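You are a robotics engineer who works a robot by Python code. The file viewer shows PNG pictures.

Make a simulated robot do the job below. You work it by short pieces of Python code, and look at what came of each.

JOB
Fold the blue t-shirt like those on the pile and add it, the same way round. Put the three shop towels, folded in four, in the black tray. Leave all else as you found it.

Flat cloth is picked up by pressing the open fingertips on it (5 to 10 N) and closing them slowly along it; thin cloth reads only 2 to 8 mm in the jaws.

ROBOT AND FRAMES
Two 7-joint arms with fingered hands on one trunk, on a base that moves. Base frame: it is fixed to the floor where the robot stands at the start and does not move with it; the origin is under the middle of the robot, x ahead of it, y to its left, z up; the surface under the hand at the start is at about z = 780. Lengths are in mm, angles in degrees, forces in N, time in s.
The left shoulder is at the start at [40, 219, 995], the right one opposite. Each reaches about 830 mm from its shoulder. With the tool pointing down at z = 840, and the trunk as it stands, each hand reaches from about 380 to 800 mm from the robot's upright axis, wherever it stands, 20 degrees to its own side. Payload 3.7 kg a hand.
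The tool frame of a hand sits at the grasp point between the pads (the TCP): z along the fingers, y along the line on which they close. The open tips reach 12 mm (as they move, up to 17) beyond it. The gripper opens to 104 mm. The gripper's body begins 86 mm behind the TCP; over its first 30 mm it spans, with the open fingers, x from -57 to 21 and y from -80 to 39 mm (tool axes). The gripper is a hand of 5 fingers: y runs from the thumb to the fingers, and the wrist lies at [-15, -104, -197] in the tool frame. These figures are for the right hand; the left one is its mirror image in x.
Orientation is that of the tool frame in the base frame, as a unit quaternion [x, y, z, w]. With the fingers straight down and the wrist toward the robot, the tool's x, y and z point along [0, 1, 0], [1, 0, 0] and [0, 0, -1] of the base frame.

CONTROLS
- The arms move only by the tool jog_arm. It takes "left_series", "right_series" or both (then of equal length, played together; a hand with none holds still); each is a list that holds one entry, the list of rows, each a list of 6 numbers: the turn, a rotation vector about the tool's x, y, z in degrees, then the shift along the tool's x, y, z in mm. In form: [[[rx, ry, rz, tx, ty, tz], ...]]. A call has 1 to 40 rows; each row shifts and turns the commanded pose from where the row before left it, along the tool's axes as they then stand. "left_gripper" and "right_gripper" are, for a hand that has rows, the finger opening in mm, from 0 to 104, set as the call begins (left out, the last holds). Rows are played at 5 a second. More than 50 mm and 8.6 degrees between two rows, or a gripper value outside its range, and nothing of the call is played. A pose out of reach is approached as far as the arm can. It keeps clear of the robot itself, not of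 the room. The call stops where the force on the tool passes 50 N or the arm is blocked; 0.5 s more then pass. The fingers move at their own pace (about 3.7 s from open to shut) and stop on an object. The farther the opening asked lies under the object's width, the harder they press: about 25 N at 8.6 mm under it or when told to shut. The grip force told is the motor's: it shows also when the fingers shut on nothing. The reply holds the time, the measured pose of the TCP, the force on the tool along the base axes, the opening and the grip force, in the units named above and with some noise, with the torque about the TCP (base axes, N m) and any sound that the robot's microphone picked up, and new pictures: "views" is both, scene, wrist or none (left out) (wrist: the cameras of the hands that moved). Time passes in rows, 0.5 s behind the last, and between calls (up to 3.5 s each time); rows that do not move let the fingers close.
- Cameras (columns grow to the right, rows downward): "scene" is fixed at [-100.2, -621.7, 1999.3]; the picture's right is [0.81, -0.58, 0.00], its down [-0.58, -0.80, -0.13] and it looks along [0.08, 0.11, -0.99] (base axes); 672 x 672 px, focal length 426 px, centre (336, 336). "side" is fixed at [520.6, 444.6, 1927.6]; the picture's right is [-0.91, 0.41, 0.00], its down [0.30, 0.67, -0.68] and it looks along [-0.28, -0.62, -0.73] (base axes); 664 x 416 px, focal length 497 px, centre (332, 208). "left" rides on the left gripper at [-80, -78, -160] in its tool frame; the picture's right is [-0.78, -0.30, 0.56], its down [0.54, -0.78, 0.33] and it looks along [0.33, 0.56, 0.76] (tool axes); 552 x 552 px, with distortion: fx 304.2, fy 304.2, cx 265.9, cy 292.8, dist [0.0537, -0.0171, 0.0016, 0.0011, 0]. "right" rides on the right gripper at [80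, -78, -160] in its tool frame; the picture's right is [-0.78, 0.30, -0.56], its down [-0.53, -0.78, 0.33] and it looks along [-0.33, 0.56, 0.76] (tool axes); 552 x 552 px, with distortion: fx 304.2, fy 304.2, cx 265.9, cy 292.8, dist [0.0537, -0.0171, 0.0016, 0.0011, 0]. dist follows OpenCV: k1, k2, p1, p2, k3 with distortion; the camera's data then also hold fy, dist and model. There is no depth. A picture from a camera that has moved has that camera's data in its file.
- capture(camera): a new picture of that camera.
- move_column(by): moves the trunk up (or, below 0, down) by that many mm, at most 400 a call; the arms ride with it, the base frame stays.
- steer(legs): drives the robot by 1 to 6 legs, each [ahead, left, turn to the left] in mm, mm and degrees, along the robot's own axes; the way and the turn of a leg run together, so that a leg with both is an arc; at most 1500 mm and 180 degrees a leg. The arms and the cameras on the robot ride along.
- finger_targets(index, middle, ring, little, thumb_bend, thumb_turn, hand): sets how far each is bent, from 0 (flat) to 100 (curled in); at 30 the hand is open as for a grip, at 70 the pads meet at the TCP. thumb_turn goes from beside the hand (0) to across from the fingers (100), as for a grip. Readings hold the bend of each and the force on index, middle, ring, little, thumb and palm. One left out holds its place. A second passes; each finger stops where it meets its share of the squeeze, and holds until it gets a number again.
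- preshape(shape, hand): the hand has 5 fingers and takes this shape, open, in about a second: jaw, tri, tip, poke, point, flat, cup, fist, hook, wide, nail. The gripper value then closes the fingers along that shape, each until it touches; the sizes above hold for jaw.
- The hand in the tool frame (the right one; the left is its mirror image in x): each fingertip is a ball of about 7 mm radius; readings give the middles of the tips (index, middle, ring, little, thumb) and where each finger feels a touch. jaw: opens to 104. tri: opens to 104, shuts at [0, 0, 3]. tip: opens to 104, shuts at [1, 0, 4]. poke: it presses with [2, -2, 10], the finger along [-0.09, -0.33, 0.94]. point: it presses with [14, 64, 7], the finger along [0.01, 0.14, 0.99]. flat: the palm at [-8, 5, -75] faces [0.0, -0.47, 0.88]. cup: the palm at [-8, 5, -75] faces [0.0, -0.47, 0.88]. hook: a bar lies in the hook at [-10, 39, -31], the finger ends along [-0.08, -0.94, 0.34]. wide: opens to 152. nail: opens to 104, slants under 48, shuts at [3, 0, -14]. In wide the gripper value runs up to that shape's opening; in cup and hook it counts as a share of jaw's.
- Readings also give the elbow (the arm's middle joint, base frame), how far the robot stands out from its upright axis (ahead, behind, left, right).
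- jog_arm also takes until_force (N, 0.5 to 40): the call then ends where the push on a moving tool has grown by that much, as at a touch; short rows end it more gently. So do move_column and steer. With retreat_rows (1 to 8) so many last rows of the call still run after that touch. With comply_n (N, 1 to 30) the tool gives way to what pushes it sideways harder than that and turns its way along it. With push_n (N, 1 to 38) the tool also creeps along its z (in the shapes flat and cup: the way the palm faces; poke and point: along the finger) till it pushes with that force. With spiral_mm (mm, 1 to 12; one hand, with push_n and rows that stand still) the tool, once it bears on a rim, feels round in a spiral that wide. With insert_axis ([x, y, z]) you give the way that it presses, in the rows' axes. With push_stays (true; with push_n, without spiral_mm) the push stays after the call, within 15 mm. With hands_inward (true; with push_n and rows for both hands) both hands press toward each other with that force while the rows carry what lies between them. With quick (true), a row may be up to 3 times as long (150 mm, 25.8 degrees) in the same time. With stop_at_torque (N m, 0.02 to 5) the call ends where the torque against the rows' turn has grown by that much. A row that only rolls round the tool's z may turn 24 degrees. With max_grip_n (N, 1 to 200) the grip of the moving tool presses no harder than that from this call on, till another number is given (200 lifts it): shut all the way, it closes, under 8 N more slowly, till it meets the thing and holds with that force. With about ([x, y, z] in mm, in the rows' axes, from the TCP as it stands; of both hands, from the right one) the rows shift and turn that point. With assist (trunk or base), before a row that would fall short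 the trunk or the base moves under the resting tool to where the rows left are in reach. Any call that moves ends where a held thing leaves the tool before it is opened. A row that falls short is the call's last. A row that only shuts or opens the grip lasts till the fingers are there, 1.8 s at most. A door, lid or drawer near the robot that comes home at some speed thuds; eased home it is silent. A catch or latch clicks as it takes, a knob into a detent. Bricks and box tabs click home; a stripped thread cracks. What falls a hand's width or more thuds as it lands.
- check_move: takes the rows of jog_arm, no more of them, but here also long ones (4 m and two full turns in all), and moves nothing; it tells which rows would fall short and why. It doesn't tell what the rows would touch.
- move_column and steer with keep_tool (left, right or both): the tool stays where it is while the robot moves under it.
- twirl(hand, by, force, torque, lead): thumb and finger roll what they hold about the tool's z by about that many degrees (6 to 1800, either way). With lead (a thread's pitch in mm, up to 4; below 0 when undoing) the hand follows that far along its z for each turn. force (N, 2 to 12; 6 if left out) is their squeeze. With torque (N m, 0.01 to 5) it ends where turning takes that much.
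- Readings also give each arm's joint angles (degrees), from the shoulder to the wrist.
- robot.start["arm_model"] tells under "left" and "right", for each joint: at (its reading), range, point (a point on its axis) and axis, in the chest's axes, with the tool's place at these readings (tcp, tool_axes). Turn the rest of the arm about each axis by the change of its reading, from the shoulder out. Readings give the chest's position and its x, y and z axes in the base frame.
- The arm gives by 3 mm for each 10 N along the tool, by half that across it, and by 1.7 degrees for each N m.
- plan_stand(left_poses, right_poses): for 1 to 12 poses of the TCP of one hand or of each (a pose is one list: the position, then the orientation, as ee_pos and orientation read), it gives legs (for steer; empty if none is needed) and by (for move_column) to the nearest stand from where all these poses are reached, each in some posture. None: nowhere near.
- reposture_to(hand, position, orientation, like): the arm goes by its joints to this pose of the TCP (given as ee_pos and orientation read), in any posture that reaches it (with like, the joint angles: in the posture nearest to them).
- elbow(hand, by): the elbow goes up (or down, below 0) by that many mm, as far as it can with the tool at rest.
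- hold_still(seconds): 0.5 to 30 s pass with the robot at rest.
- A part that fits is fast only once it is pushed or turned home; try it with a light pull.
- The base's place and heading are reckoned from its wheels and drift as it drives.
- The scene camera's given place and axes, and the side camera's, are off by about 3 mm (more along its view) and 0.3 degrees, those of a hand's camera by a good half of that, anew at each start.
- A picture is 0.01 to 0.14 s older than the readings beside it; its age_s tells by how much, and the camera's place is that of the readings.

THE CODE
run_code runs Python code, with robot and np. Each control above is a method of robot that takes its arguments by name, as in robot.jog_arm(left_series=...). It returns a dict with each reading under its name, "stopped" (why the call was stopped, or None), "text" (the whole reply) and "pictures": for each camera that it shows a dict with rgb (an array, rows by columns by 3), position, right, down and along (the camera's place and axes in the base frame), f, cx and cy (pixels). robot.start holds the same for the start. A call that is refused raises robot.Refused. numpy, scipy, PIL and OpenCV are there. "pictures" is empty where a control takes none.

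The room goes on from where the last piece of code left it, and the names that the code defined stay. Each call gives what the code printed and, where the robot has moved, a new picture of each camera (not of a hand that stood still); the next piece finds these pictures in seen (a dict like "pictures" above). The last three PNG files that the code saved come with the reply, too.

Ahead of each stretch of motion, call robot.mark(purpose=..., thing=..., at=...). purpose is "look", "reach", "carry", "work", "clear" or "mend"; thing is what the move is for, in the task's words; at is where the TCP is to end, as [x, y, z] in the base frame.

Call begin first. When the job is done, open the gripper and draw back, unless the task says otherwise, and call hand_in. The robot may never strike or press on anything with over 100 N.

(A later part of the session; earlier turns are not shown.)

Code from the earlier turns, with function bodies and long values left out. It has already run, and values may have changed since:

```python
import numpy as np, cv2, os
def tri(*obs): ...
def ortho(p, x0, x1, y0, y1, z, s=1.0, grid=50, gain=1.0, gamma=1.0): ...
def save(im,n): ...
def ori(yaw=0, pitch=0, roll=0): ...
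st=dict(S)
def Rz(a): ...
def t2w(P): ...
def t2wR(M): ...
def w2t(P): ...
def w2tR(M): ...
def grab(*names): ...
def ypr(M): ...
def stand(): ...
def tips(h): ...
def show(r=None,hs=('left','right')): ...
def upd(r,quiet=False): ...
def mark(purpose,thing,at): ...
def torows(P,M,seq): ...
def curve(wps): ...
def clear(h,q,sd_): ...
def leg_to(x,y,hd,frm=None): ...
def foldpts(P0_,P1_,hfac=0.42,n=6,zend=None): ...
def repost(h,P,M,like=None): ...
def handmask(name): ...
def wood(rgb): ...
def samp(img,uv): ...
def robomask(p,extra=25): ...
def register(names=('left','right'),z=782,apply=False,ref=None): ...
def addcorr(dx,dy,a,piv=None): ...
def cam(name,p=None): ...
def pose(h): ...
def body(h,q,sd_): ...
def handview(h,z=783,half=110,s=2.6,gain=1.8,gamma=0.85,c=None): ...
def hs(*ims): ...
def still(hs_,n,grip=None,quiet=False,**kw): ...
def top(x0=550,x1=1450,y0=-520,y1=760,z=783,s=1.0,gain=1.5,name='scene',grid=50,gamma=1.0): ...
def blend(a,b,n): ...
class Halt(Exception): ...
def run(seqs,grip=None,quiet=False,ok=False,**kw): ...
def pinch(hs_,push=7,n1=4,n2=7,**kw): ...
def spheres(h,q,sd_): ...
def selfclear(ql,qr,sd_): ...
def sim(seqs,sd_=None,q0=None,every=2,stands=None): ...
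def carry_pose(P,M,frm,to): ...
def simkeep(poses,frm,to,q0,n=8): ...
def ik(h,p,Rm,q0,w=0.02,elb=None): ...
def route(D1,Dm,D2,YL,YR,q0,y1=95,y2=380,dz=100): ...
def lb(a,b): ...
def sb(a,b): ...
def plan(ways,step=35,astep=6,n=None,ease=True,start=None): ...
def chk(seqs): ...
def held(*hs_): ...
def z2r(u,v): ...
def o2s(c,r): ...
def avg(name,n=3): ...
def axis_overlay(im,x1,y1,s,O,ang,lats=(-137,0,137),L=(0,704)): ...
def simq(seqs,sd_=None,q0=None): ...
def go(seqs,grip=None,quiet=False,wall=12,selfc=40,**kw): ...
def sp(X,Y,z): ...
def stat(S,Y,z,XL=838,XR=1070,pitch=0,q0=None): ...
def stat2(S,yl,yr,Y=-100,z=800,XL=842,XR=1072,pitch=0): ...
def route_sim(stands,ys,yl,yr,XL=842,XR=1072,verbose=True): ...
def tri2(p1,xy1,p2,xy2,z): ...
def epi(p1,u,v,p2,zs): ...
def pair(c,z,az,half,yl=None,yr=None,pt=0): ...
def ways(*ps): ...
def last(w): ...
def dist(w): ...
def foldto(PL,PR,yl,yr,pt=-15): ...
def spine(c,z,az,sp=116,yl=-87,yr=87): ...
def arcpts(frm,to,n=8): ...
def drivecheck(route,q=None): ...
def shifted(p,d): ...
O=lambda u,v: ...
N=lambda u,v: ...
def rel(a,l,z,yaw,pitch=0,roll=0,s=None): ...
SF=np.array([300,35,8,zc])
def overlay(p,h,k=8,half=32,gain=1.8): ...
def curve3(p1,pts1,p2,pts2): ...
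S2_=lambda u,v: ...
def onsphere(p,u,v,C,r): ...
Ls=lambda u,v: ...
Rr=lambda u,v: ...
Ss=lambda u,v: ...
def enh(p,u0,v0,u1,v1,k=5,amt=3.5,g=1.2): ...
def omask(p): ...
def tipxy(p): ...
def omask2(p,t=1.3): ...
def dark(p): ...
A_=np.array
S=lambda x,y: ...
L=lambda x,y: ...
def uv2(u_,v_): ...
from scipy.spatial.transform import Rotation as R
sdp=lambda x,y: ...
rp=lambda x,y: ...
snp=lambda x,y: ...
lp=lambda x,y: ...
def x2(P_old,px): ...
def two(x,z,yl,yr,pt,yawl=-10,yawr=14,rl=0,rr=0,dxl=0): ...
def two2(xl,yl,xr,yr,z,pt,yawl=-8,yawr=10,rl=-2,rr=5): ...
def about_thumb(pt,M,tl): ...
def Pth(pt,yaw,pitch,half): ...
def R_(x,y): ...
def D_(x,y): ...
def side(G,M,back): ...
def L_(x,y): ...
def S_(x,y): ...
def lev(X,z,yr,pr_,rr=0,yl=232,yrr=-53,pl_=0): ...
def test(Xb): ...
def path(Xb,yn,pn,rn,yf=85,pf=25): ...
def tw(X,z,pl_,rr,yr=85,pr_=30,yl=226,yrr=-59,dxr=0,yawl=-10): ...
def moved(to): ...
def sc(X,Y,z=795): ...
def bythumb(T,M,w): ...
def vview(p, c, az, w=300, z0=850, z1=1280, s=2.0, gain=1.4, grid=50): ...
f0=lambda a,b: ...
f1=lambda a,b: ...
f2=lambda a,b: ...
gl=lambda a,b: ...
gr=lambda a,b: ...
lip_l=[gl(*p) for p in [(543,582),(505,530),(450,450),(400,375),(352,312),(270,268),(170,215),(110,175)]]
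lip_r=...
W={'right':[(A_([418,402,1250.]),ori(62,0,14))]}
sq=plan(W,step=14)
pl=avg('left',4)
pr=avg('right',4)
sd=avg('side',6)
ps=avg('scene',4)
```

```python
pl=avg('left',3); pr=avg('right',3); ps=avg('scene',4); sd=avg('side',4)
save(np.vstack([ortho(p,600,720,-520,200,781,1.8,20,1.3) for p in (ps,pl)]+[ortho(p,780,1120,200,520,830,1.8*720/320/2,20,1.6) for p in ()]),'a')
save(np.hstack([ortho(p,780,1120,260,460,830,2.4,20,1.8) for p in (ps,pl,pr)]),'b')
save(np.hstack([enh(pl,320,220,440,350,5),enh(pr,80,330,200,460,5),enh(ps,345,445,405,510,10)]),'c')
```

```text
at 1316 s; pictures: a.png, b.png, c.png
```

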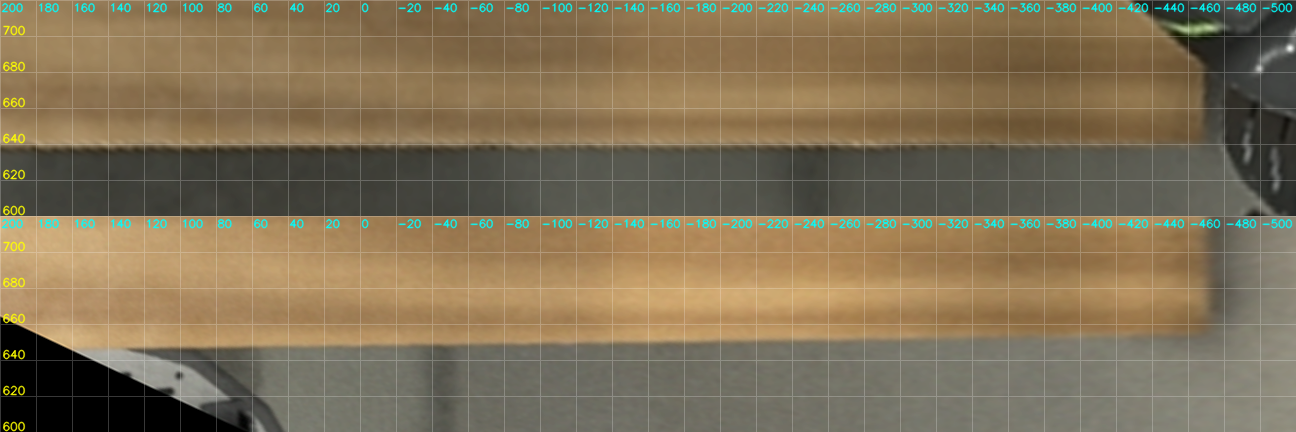

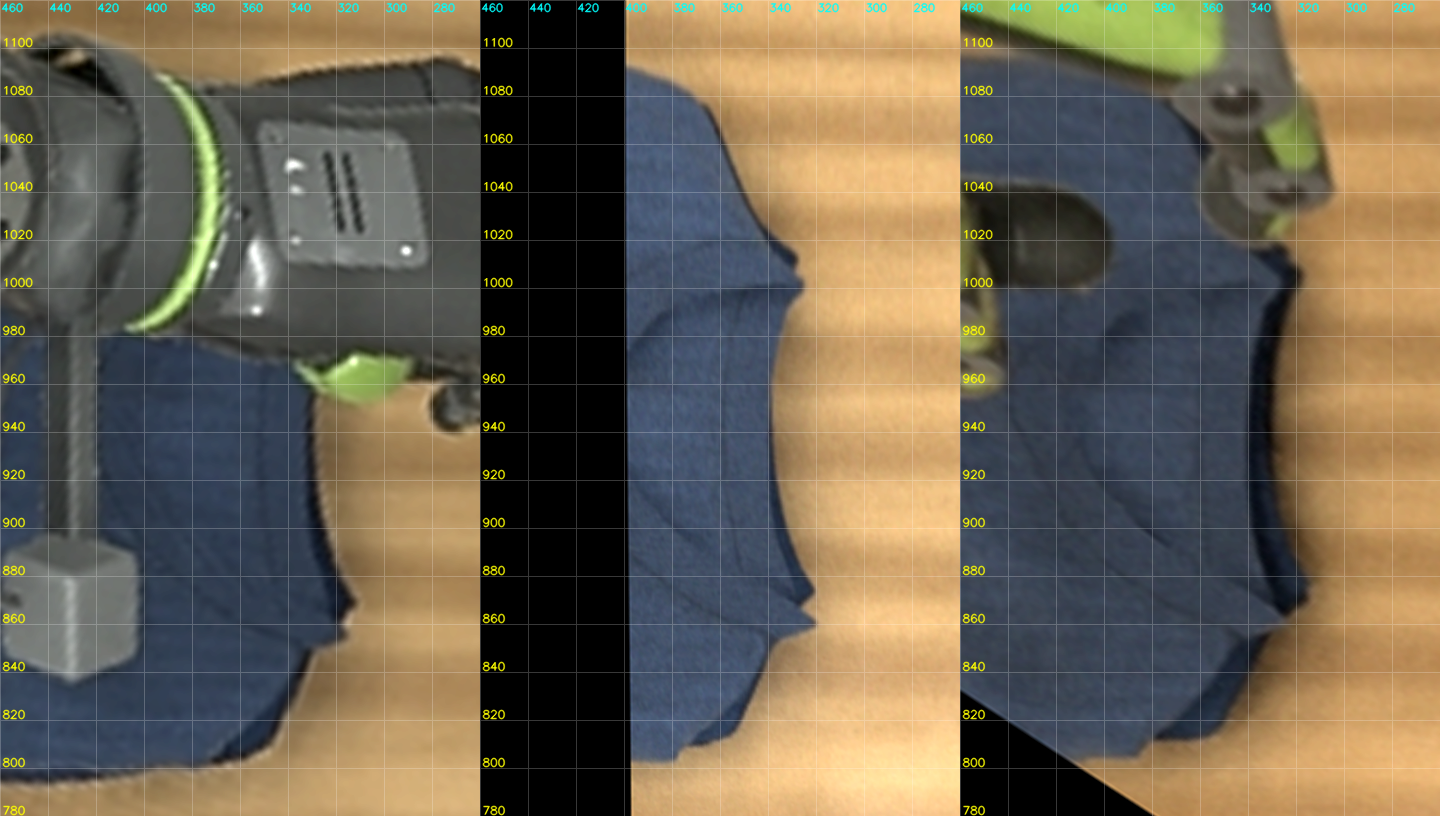

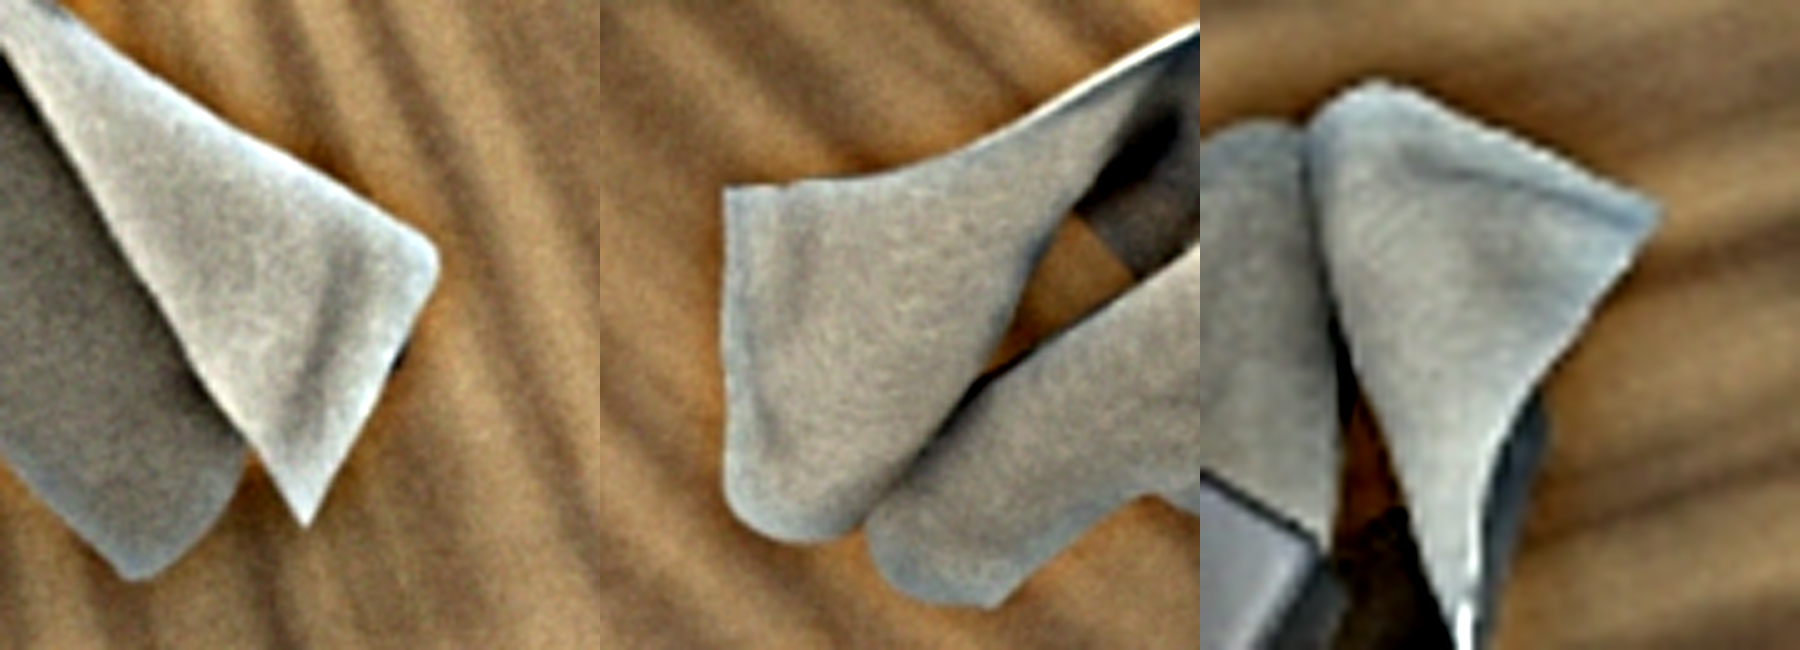

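```python
addcorr(-7,-4,-0.8,piv=(800,150))
pl=avg('left',3); pr=avg('right',3); ps=avg('scene',4)
gl=lambda a,b:(320+(a+.5)/5-.5,220+(b+.5)/5-.5); gr=lambda a,b:(80+(a-600+.5)/5-.5,330+(b+.5)/5-.5); gs=lambda a,b:(345+(a-1200+.5)/10-.5,445+(b+.5)/10-.5)
C,e=tri((pl,*gl(306,526)),(pr,*gr(724,187))); print(C,e,tri((pl,*gl(306,526)),(pr,*gr(724,187)),(ps,*gs(1664,212))))
for P,e in curve3(pl,[gl(*p) for p in [(260,458),(200,375),(120,250),(30,90)]],pr,[gr(*p) for p in [(724,187),(790,184),(870,176),(960,150),(1050,103),(1120,62),(1199,22)]]): print('lip',P,e)
for P,e in curve3(pl,[gl(*p) for p in [(340,462),(375,390),(410,325),(436,275)]],pr,[gr(*p) for p in [(724,187),(724,280),(724,400),(728,490),(760,530),(810,542)]]): print('bot',P,e)
show()
```

```text
CORR [-7.63  4.97 -3.02]
[ 812.   165.7 1034.3] [1.4, 1.4] (array([ 812.3,  164.7, 1033.3]), [1.6, 1.8, 1.9])
lip [ 810.   159.  1061.8] 0.2
lip [ 810.7  149.2 1086.6] 0.0
lip [ 809.9  137.3 1120.9] 0.0
lip [ 807.1  126.1 1159.2] 0.0
bot [ 801.   151.7 1025.3] 0.0
bot [ 789.6  138.1 1022.9] 0.2
bot [ 778.6  124.3 1017.3] 0.2
bot [ 771.5  108.5 1002.6] 2.4
t 1310.1 stand [ 299.5   39.5    6.6 1202.1] out [640.0, 310.0, 400.0, 420.0] 
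left [ 850.9  211.8 1194.3] ypr [-79.2  -0.2  -0. ] F [ 0.  -0.1  0.5] w 13.7 g 0.1 ff [0.0, 0.1, 0.0, 0.1, 0.0, 0.0] elb [ 586.  401. 1282.] q [104, 23, -77, 52, 119, -90, -50]
right [ 853.5   55.8 1249. ] ypr [18.7 -0.  14.1] F [-1.  -0.1 -1.1] w 0.0 g 24.7 ff [0.0, 0.0, 0.1, 0.0, 0.1, 0.0] elb [ 629. -275. 1341.] q [119, 28, -89, 81, 96, -72, 49]
at 1316 s; pictures: none, as the robot has not moved
```

```python
u=A_([-0.02,-0.31,0.95]); v=A_([-0.6,-0.75,-0.27]); u/=np.linalg.norm(u); v-=u*(u@v); v/=np.linalg.norm(v)
M=np.stack([-u,np.cross(v,-u),v],1); print(np.round(ypr(M),1))
y_,p_,r_=ypr(M); M=ori(y_+2,p_*0.5,r_+2)
G=A_(C)+19*u+16*v; print(G)
W={'left':[(A_([868,245,1135.]),ori(-60,-2,-36)),side(G,M,85),side(G,M,45)]}
sq=plan(W,step=22,astep=6); print(len(sq['left']))
mark('reach','white shop towel',G)
go(sq,selfc=30,grip={'left':32})
pl=avg('left',3); pr=avg('right',3); ps=avg('scene',4)
save(np.hstack([enh(pl,180,200,440,460,3),enh(pr,0,250,260,510,3)]),'a')
```

```text
[ -3.7 -33.5 -71.9]
[ 801.99310362  147.71876483 1048.21176505]
22
sim left 22 rows (152, 'elb-Lwall', 20) ikerr 20.7 q [67, 46, -68, 80, 136, -49, 13] elb [ 507.  502. 1118.]
   self (102, 'Lpalm-Rif', 0)
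Traceback (most recent call last):
  File "code461", line 8, in <module>
    go(sq,selfc=30,grip={'left':32})
    ~~^^^^^^^^^^^^^^^^^^^^^^^^^^^^^^
  File "code121", line 11, in go
    if c<wall or s_<selfc or e>1.5: raise Halt('predicted too tight')
                                    ^^^^^^^^^^^^^^^^^^^^^^^^^^^^^^^^^
Halt: predicted too tight
at 1316 s; pictures: none, as the robot has not moved
```

```python
M0=np.stack([-u,np.cross(v,-u),v],1)
for nm,M in [('exact',M0),('-38,-74',ori(-38,0,-74)),('-30,-72',ori(-30,0,-72)),('-25,-8,-72',ori(-25,-8,-72))]:
    W={'left':[(A_([868,245,1135.]),ori(-60,0,-36)),side(G,M,85),side(G,M,45),side(G,M,0)]}
    sq=plan(W,step=22,astep=6)
    print(nm,np.degrees(R.from_matrix(M0.T@M).as_rotvec()).round(),simq(sq)[1])
```

```text
exact [0. 0. 0.] sim left 23 rows (210, 'elb-Lwall', 22) ikerr 20.3 q [67, 31, -65, 62, 137, -72, 7] elb [ 557.  441. 1102.]
   self (103, 'Lif-Rif', 0)

-38,-74 [-1.  1. 10.] sim left 22 rows (216, 'elb-Lwall', 21) ikerr 20.0 q [64, 29, -59, 60, 137, -74, -3] elb [ 556.  432. 1084.]
   self (103, 'Lif-Rif', 0)

-30,-72 [-8.  2.  8.] sim left 23 rows (188, 'elb-Lwall', 22) ikerr 19.0 q [62, 36, -61, 72, 136, -61, 2] elb [ 533.  461. 1084.]
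   self (103, 'Lif-Rif', 0)

-25,-8,-72 [-5.  2.  6.] sim left 22 rows (196, 'elb-Lwall', 21) ikerr 19.0 q [64, 34, -62, 68, 137, -65, 2] elb [ 543.  454. 1091.]
   self (103, 'Lif-Rif', 0)
at 1316 s; pictures: none, as the robot has not moved
```

```python
M=ori(-34,-3,-73); print(np.degrees(R.from_matrix(M0.T@M).as_rotvec()).round())
for w1 in [(A_([845,245,1150.]),ori(-50,0,-22)),(A_([840,250,1140.]),ori(-45,0,-30)),(A_([835,240,1140.]),ori(-50,0,-36))]:
    W={'left':[w1,side(G,M,75),side(G,M,42)]}
    sq=plan(W,step=22,astep=6.5)
    print(simq(sq)[1])
```

```text
[-2.  2.  9.]
sim left 19 rows (217, 'elb-Lwall', 6) ikerr 0.0 q [68, 28, -60, 50, 138, -80, -5] elb [ 569.  426. 1105.]
   self (104, 'Lif-Rif', 0)

sim left 19 rows (206, 'elb-Lwall', 8) ikerr 0.0 q [68, 28, -60, 50, 138, -80, -5] elb [ 569.  426. 1105.]
   self (104, 'Lif-Rif', 0)

sim left 18 rows (223, 'elb-Lwall', 17) ikerr 0.0 q [68, 28, -60, 50, 138, -80, -5] elb [ 569.  426. 1105.]
   self (104, 'Lif-Rif', 0)
at 1316 s; pictures: none, as the robot has not moved
```

```python
mark('reach','white shop towel',G)
go(sq,selfc=30,grip={'left':32})
pl=avg('left',3); pr=avg('right',3); ps=avg('scene',4)
save(np.hstack([enh(pl,180,200,440,460,3),enh(pr,0,250,260,510,3)]),'a')
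```

```text
sim left 18 rows (223, 'elb-Lwall', 17) ikerr 0.0 q [68, 28, -60, 50, 138, -80, -5] elb [ 569.  426. 1105.]
   self (104, 'Lif-Rif', 0)
t 1320.2 stand [ 299.4   39.6    6.6 1201.3] out [640.0, 320.0, 430.0, 420.0] 
left [ 825.4  179.8 1060.6] ypr [-33.6  -3.2 -72.9] F [-0.3 -1.3  2.4] w 33.7 g 0.1 ff [0.0, 0.0, 0.1, 0.1, 0.1, 0.0] elb [ 564.  430. 1108.] q [69, 29, -62, 51, 140, -79, -5]
right [ 852.7   56.5 1249.1] ypr [18.7  0.1 14.2] F [-0.8 -0.4 -1.3] w 0.0 g 25.0 ff [0.0, 0.0, 0.0, 0.1, 0.2, 0.0] elb [ 629. -275. 1341.] q [119, 28, -89, 81, 96, -72, 49]
at 1321 s; pictures: scene, left, side, a.png
```

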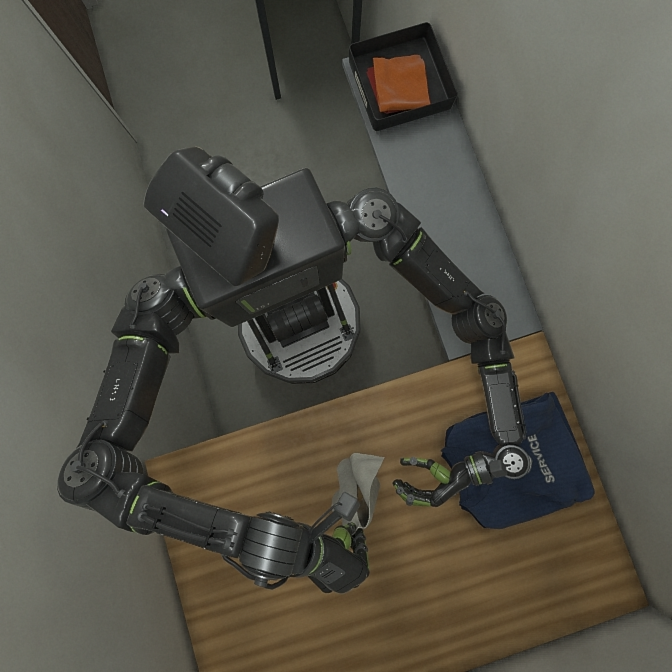

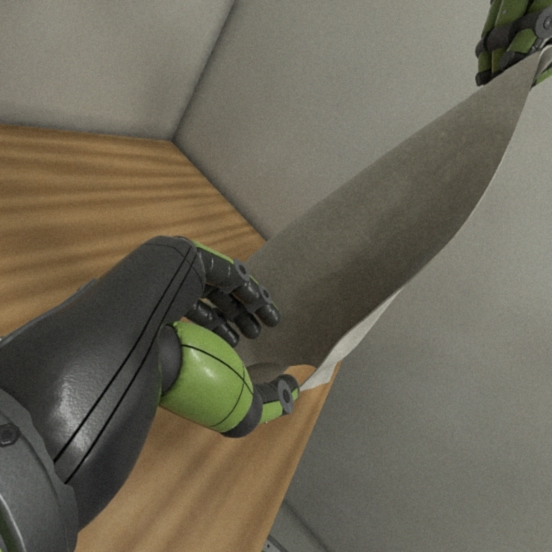

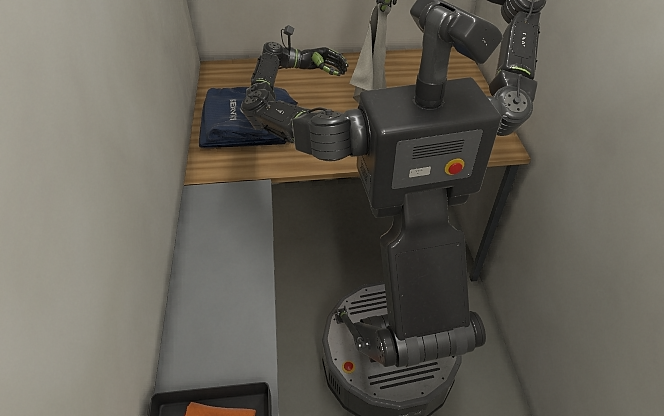

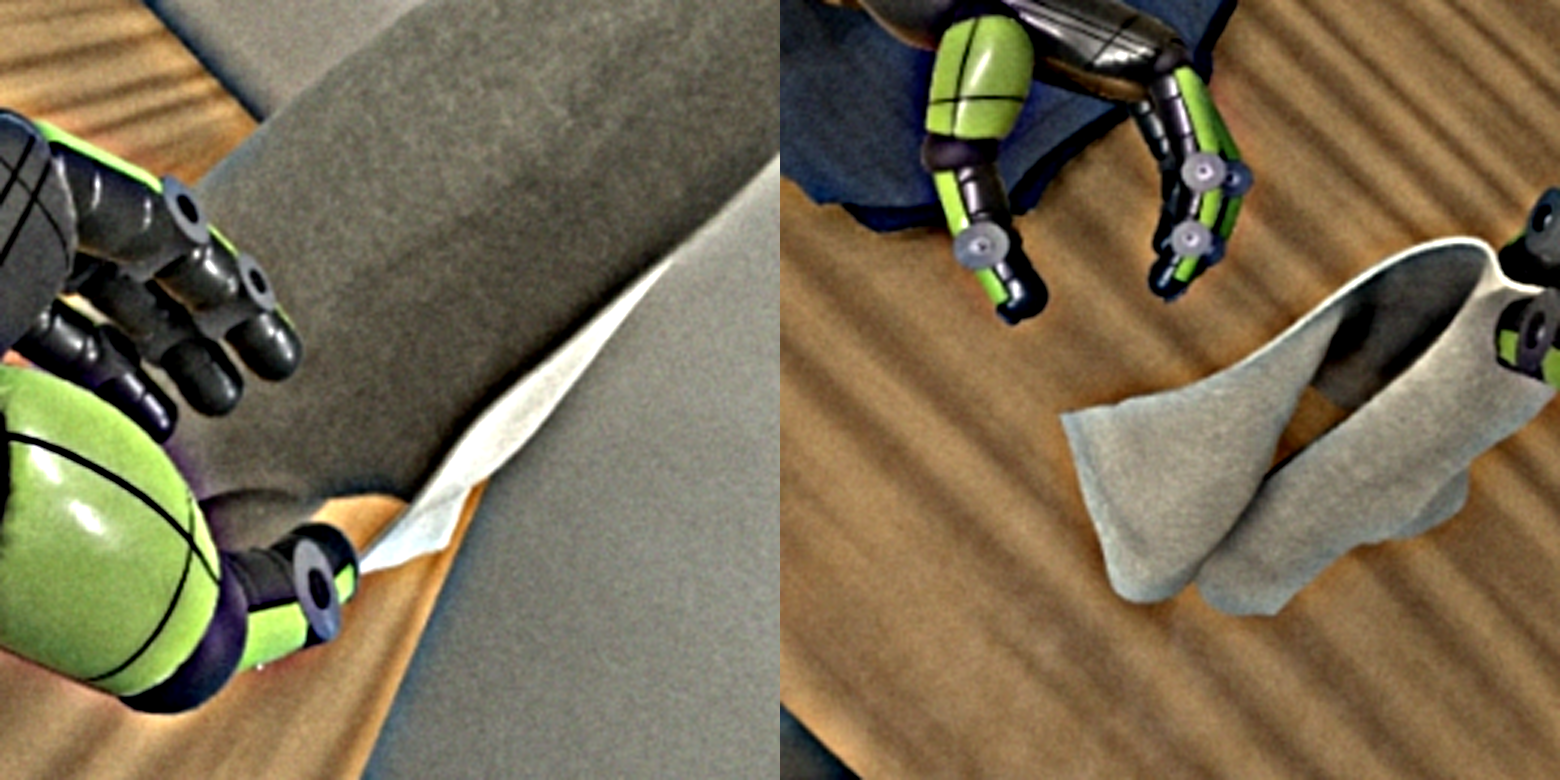

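```python
ims=[]
for i in range(4):
    for _ in range(2): grab('side')
    ims.append(enh(grab('right')[0],70,350,190,470,3))
save(np.hstack(ims),'a')
pl=avg('left',3); pr=avg('right',3); ps=avg('scene',4); sd=avg('side',4)
save(np.hstack([enh(pl,250,290,380,420,5),enh(pr,70,350,200,480,5),enh(ps,340,440,405,505,10)]),'b')
```

```text
at 1321 s; pictures: a.png, b.png
```

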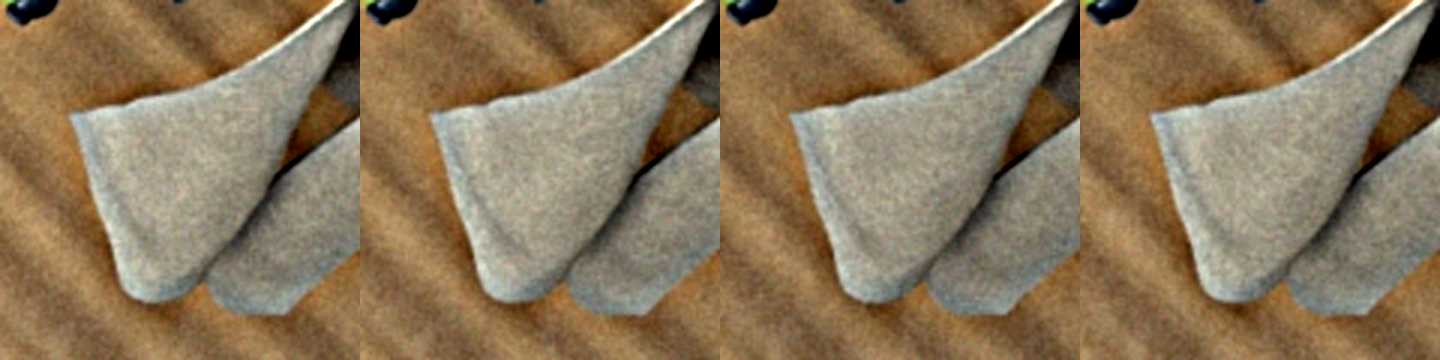

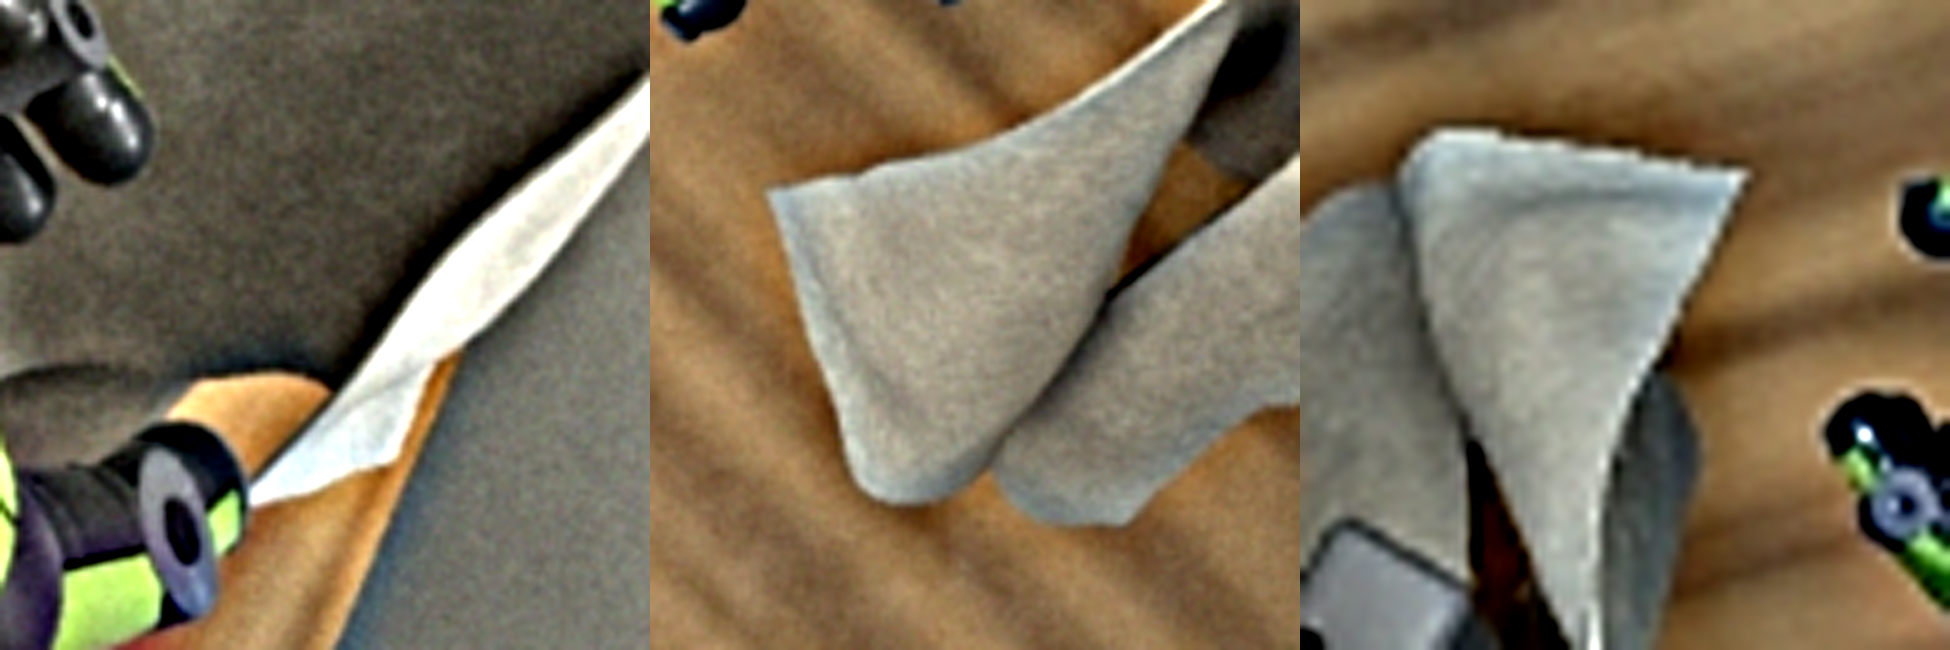

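```python
gl=lambda a,b:(250+(a+.5)/5-.5,290+(b+.5)/5-.5); gr=lambda a,b:(70+(a-650+.5)/5-.5,350+(b+.5)/5-.5); gs=lambda a,b:(340+(a-1300+.5)/10-.5,440+(b+.5)/10-.5)
print(tri((pr,*gr(768,190)),(ps,*gs(1750,170))))
lr=[gr(*p) for p in [(768,190),(850,176),(950,152),(1030,122),(1110,72),(1210,0)]]
for P,e in curve3(pl,[gl(*p) for p in [(255,485),(330,398),(400,305),(500,205),(620,98)]],pr,lr): print('lip',P,e)
br=[gr(*p) for p in [(768,190),(795,300),(830,400),(855,475),(900,503)]]
for P,e in curve3(pl,[gl(*p) for p in [(255,503),(320,485),(395,460)]],pr,br): print('bot',P,e)
for P,e in curve3(ps,[gs(*p) for p in [(1660,155),(1560,140),(1450,128)]],pr,br): print('bot s',P,e)
```

```text
(array([ 791.2,  156.6, 1030.9]), [1.3, 1.3])
lip [ 791.   156.1 1037.3] 1.8
lip [ 792.7  150.7 1053.6] 0.2
lip [ 795.9  144.  1068.6] 0.2
lip [ 797.7  137.3 1087.5] 0.2
lip [ 798.7  131.  1108.1] 0.0
bot [ 782.4  138.9 1019.7] 0.0
bot [ 768.1  105.7 1005.2] 0.0
bot [ 765.5  102.7 1019.6] 3.4
bot s [ 782.2  138.3 1023. ] 0.0
bot s [ 773.6  118.2 1014. ] 0.0
bot s [767.7  95.5 986. ] 0.2
at 1321 s; pictures: none, as the robot has not moved
```

```python
M=ori(-27,-3,-71); G=A_([789,138,1044.])
W={'left':[side(G,M,32),side(G,M,0)]}
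sq=plan(W,step=9,astep=3); print(len(sq['left']))
mark('reach','white shop towel',G)
go(sq,selfc=30,grip={'left':38})
pl=avg('left',3); pr=avg('right',3); ps=avg('scene',4)
save(np.hstack([enh(pl,220,270,380,430,4),enh(pr,40,310,200,470,4),enh(ps,335,430,415,510,8)]),'b')
```

```text
9
sim left 9 rows (181, 'elb-Lwall', 6) ikerr 0.0 q [61, 37, -62, 77, 134, -58, 5] elb [ 526.  468. 1083.]
   self (215, 'Lif-Rif', 0)
t 1322.9 stand [ 299.4   39.6    6.6 1201.3] out [600.0, 320.0, 480.0, 420.0] 
left [ 788.1  137.7 1044.9] ypr [-27.5  -2.7 -70.9] F [-0.4 -0.7  2.1] w 38.5 g 0.0 ff [0.0, 0.0, 0.0, 0.0, 0.0, 0.0] elb [ 524.  468. 1086.] q [62, 38, -62, 78, 135, -58, 4]
right [ 852.7   56.5 1249. ] ypr [18.7  0.1 14.2] F [-0.8 -0.1 -1.1] w 0.0 g 24.7 ff [0.1, 0.0, 0.1, 0.1, 0.0, 0.1] elb [ 629. -275. 1341.] q [119, 28, -89, 81, 96, -72, 49]
at 1323 s; pictures: scene, left, side, b.png
```

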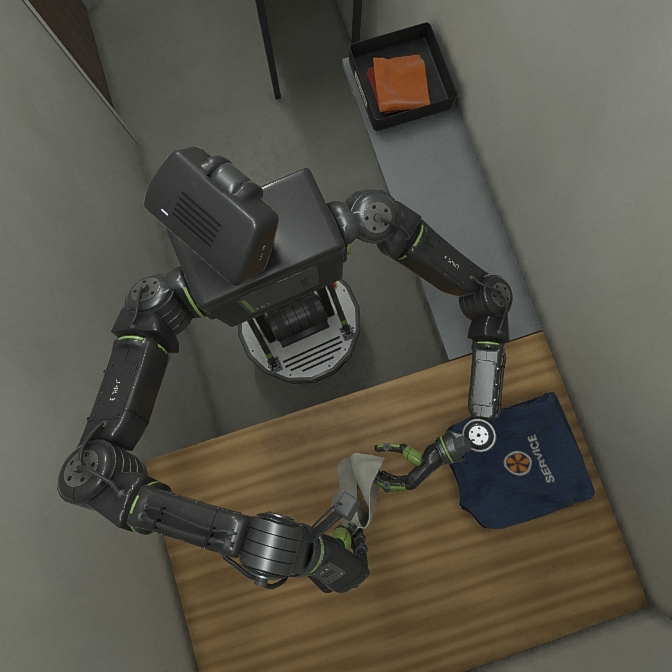

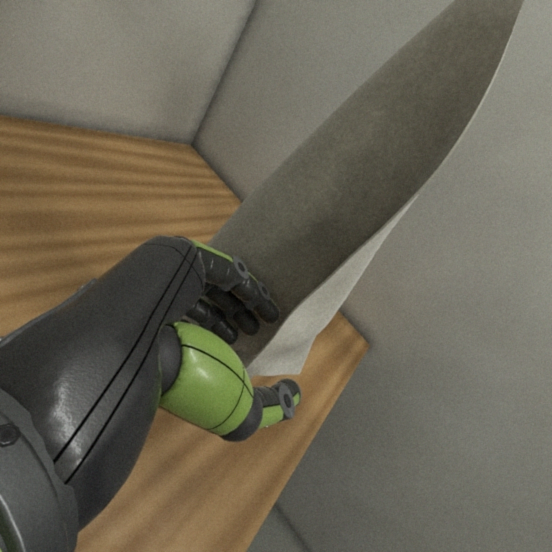

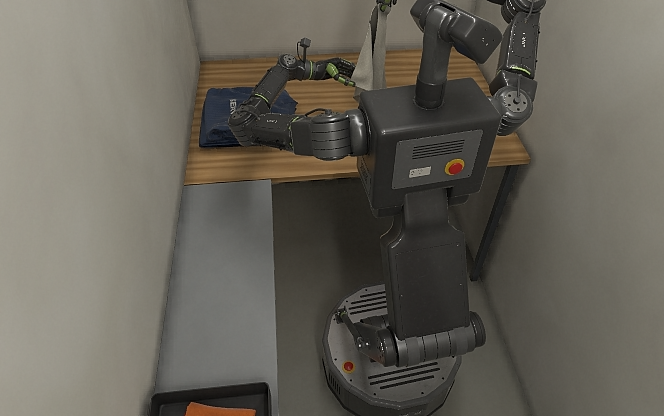

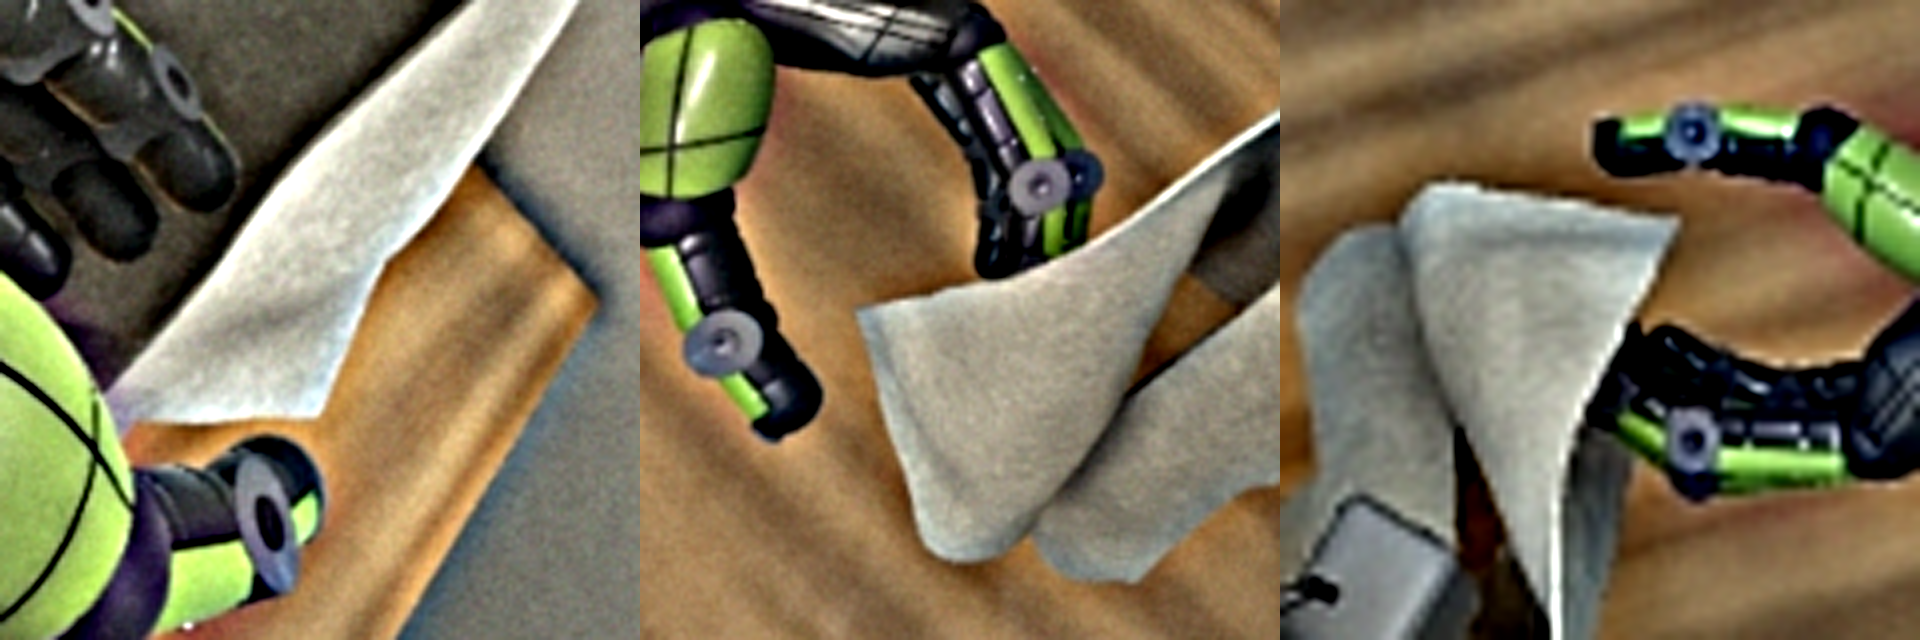

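```python
C,e=tri((pr,40+(857-640+.5)/4-.5,310+312.5/4-.5),(ps,335+(1680-1280+.5)/8-.5,430+217.5/8-.5)); P_,M_=pose('left'); print(C,e,(M_.T@(C-P_)).round(1))
sq={'left':[(P_+M_[:,2]*min(i+1,3)*0.8,M_) for i in range(8)]}
run(sq,grip={'left':0})
print(st['left_fingertips'])
pl=avg('left',3); pr=avg('right',3); ps=avg('scene',4)
save(np.hstack([enh(pl,220,270,380,430,4),enh(pr,40,310,200,470,4),enh(ps,335,430,415,510,8)]),'b')
```

```text
[ 791.7  156.5 1029.1] [1.2, 1.2] [ 20.9  -6.1 -11.9]
t 1326.8 stand [ 299.4   39.6    6.6 1201.3] out [600.0, 320.0, 480.0, 420.0] 
left [ 787.6  135.9 1043.9] ypr [-27.5  -2.7 -70.9] F [-0.5 -1.   2. ] w 0.0 g 24.8 ff [0.1, 0.0, 0.0, 0.1, 0.1, 0.0] elb [ 524.  468. 1085.] q [62, 38, -62, 78, 135, -57, 4]
right [ 852.8   56.4 1249. ] ypr [18.7  0.1 14.2] F [-0.9 -0.1 -1.2] w 0.0 g 25.2 ff [0.1, 0.1, 0.0, 0.0, 0.1, 0.0] elb [ 629. -275. 1341.] q [119, 28, -89, 81, 96, -72, 49]
[[-8.8, 6.7, 5.1], [8.9, -0.2, 4.9], [27.7, -1.3, -0.4], [43.1, 0.2, -12.2], [-2.8, -4.9, 4.0]]
at 1329 s; pictures: scene, left, side, b.png
```

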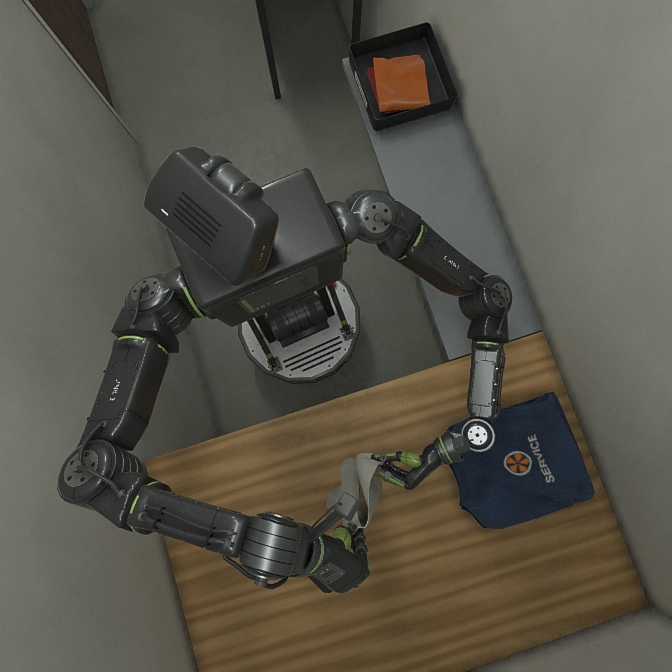

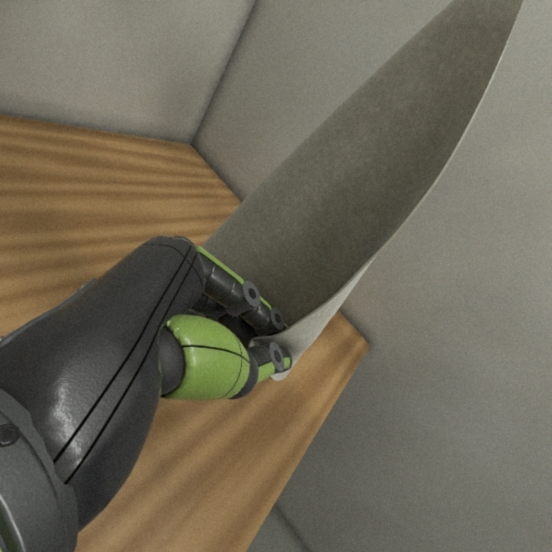

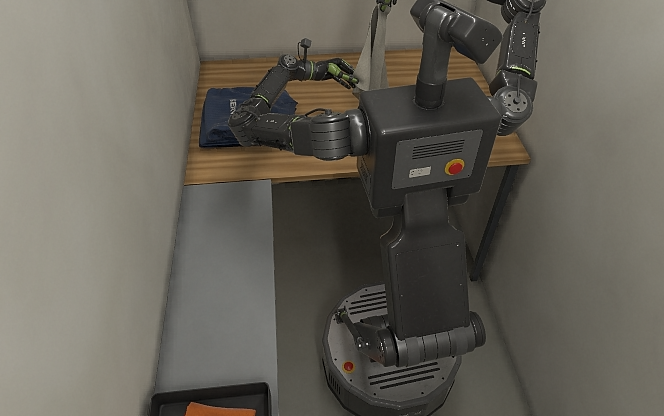

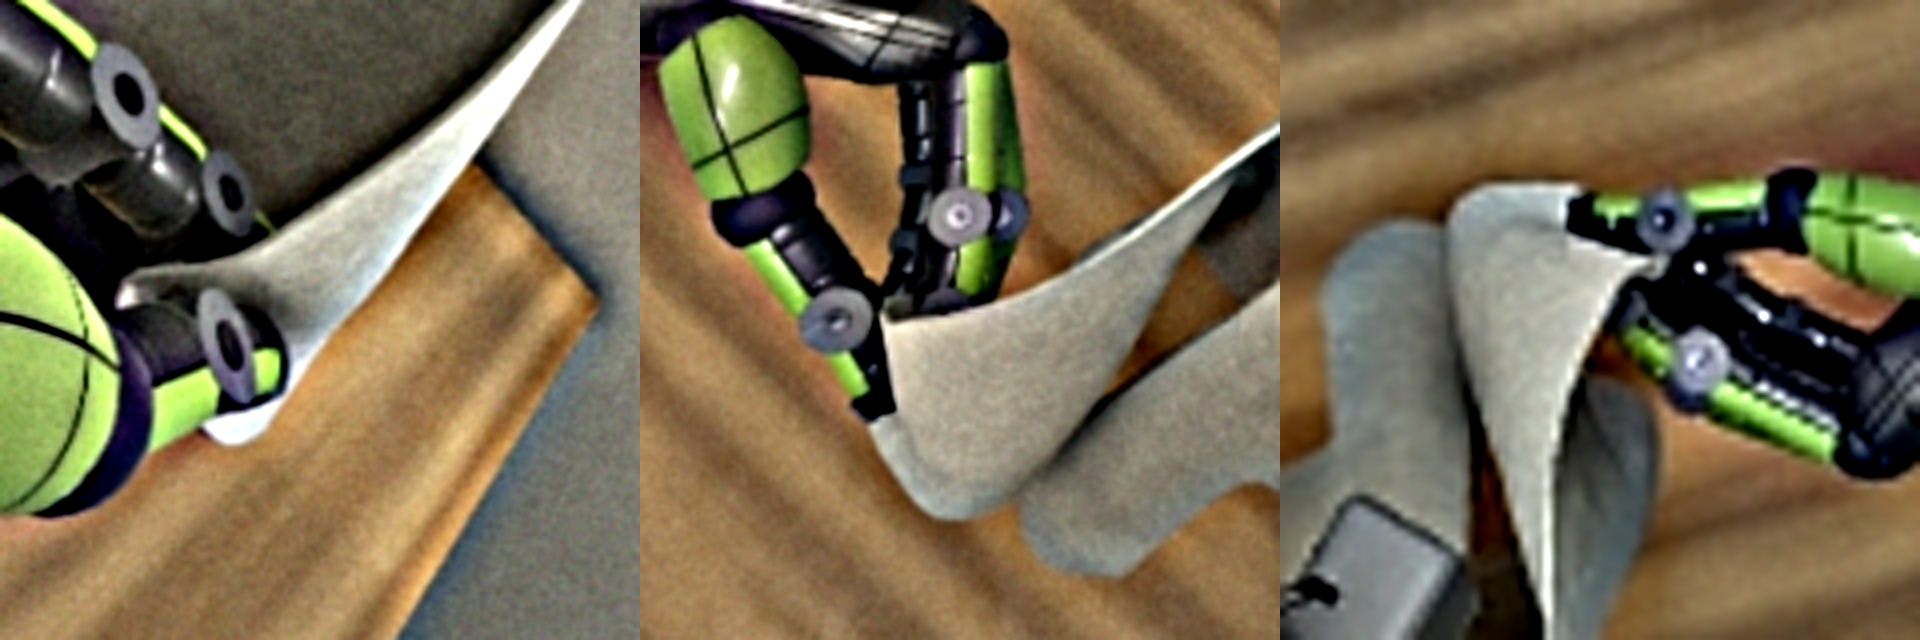

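```python
W={'left':[(A_([822,178,1085.]),ori(-22,3,-48)),(A_([870,203,1128.]),ori(-14,10,-20)),(A_([905,210,1150.]),ori(-8,15,-2))],
   'right':[(A_([868,22,1222.]),ori(17,5,12)),(A_([890,-22,1180.]),ori(14,11,8)),(A_([905,-46,1150.]),ori(10,15,6))]}
sq=plan(W,step=18,astep=5.5); print(len(sq['left']),[round(np.linalg.norm(a[0]-b[0])) for a,b in zip(sq['left'],sq['right'])])
mark('work','white shop towel',W['left'][-1][0])
go(sq,selfc=30)
for _ in range(6): grab('side')
pl=avg('left',3); pr=avg('right',3); ps=avg('scene',4); sd=avg('side',3)
print(st['left_fingertips'],st['right_fingertips'])
save(np.hstack([pl['rgb'],pr['rgb']]),'a')
```

```text
17 [226, 222, 218, 215, 213, 213, 213, 215, 218, 221, 226, 231, 236, 242, 248, 253, 256]
sim left 17 rows (155, 'elb-Lwall', 6) ikerr 0.0 q [100, 34, -84, 90, 63, -63, 49] elb [ 561.  457. 1251.]
sim right 17 rows (60, 'elb-Rwall', 16) ikerr 0.0 q [112, 45, -99, 101, 64, -60, 66] elb [ 610. -353. 1288.]
   self (102, 'Lcam-Rcam', 16)
t 1333.6 stand [ 299.4   39.6    6.6 1201.7] out [660.0, 310.0, 450.0, 500.0] 
left [ 904.7  210.4 1149. ] ypr [-8.  15.2 -2.1] F [ 0.4 -0.1  0.6] w 0.0 g 25.1 ff [0.0, 0.0, 0.0, 0.0, 0.1, 0.0] elb [ 554.  459. 1264.] q [103, 35, -88, 91, 64, -60, 50]
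right [ 904.8  -46.6 1149.8] ypr [10.2 14.8  6.2] F [-1.1 -0.1 -1. ] w 0.0 g 24.6 ff [0.0, 0.0, 0.0, 0.0, 0.0, 0.0] elb [ 607. -355. 1290.] q [112, 45, -99, 102, 64, -60, 66]
[[-8.8, 6.7, 5.1], [8.9, -0.2, 4.9], [27.7, -1.3, -0.4], [43.1, 0.2, -12.2], [-2.8, -4.9, 4.0]] [[6.8, 2.9, 3.7], [-9.5, -2.4, 2.9], [-26.8, -0.4, 0.5], [-43.0, 2.1, -11.7], [0.5, -8.9, 4.2]]
at 1336 s; pictures: scene, right, left, side, a.png
```

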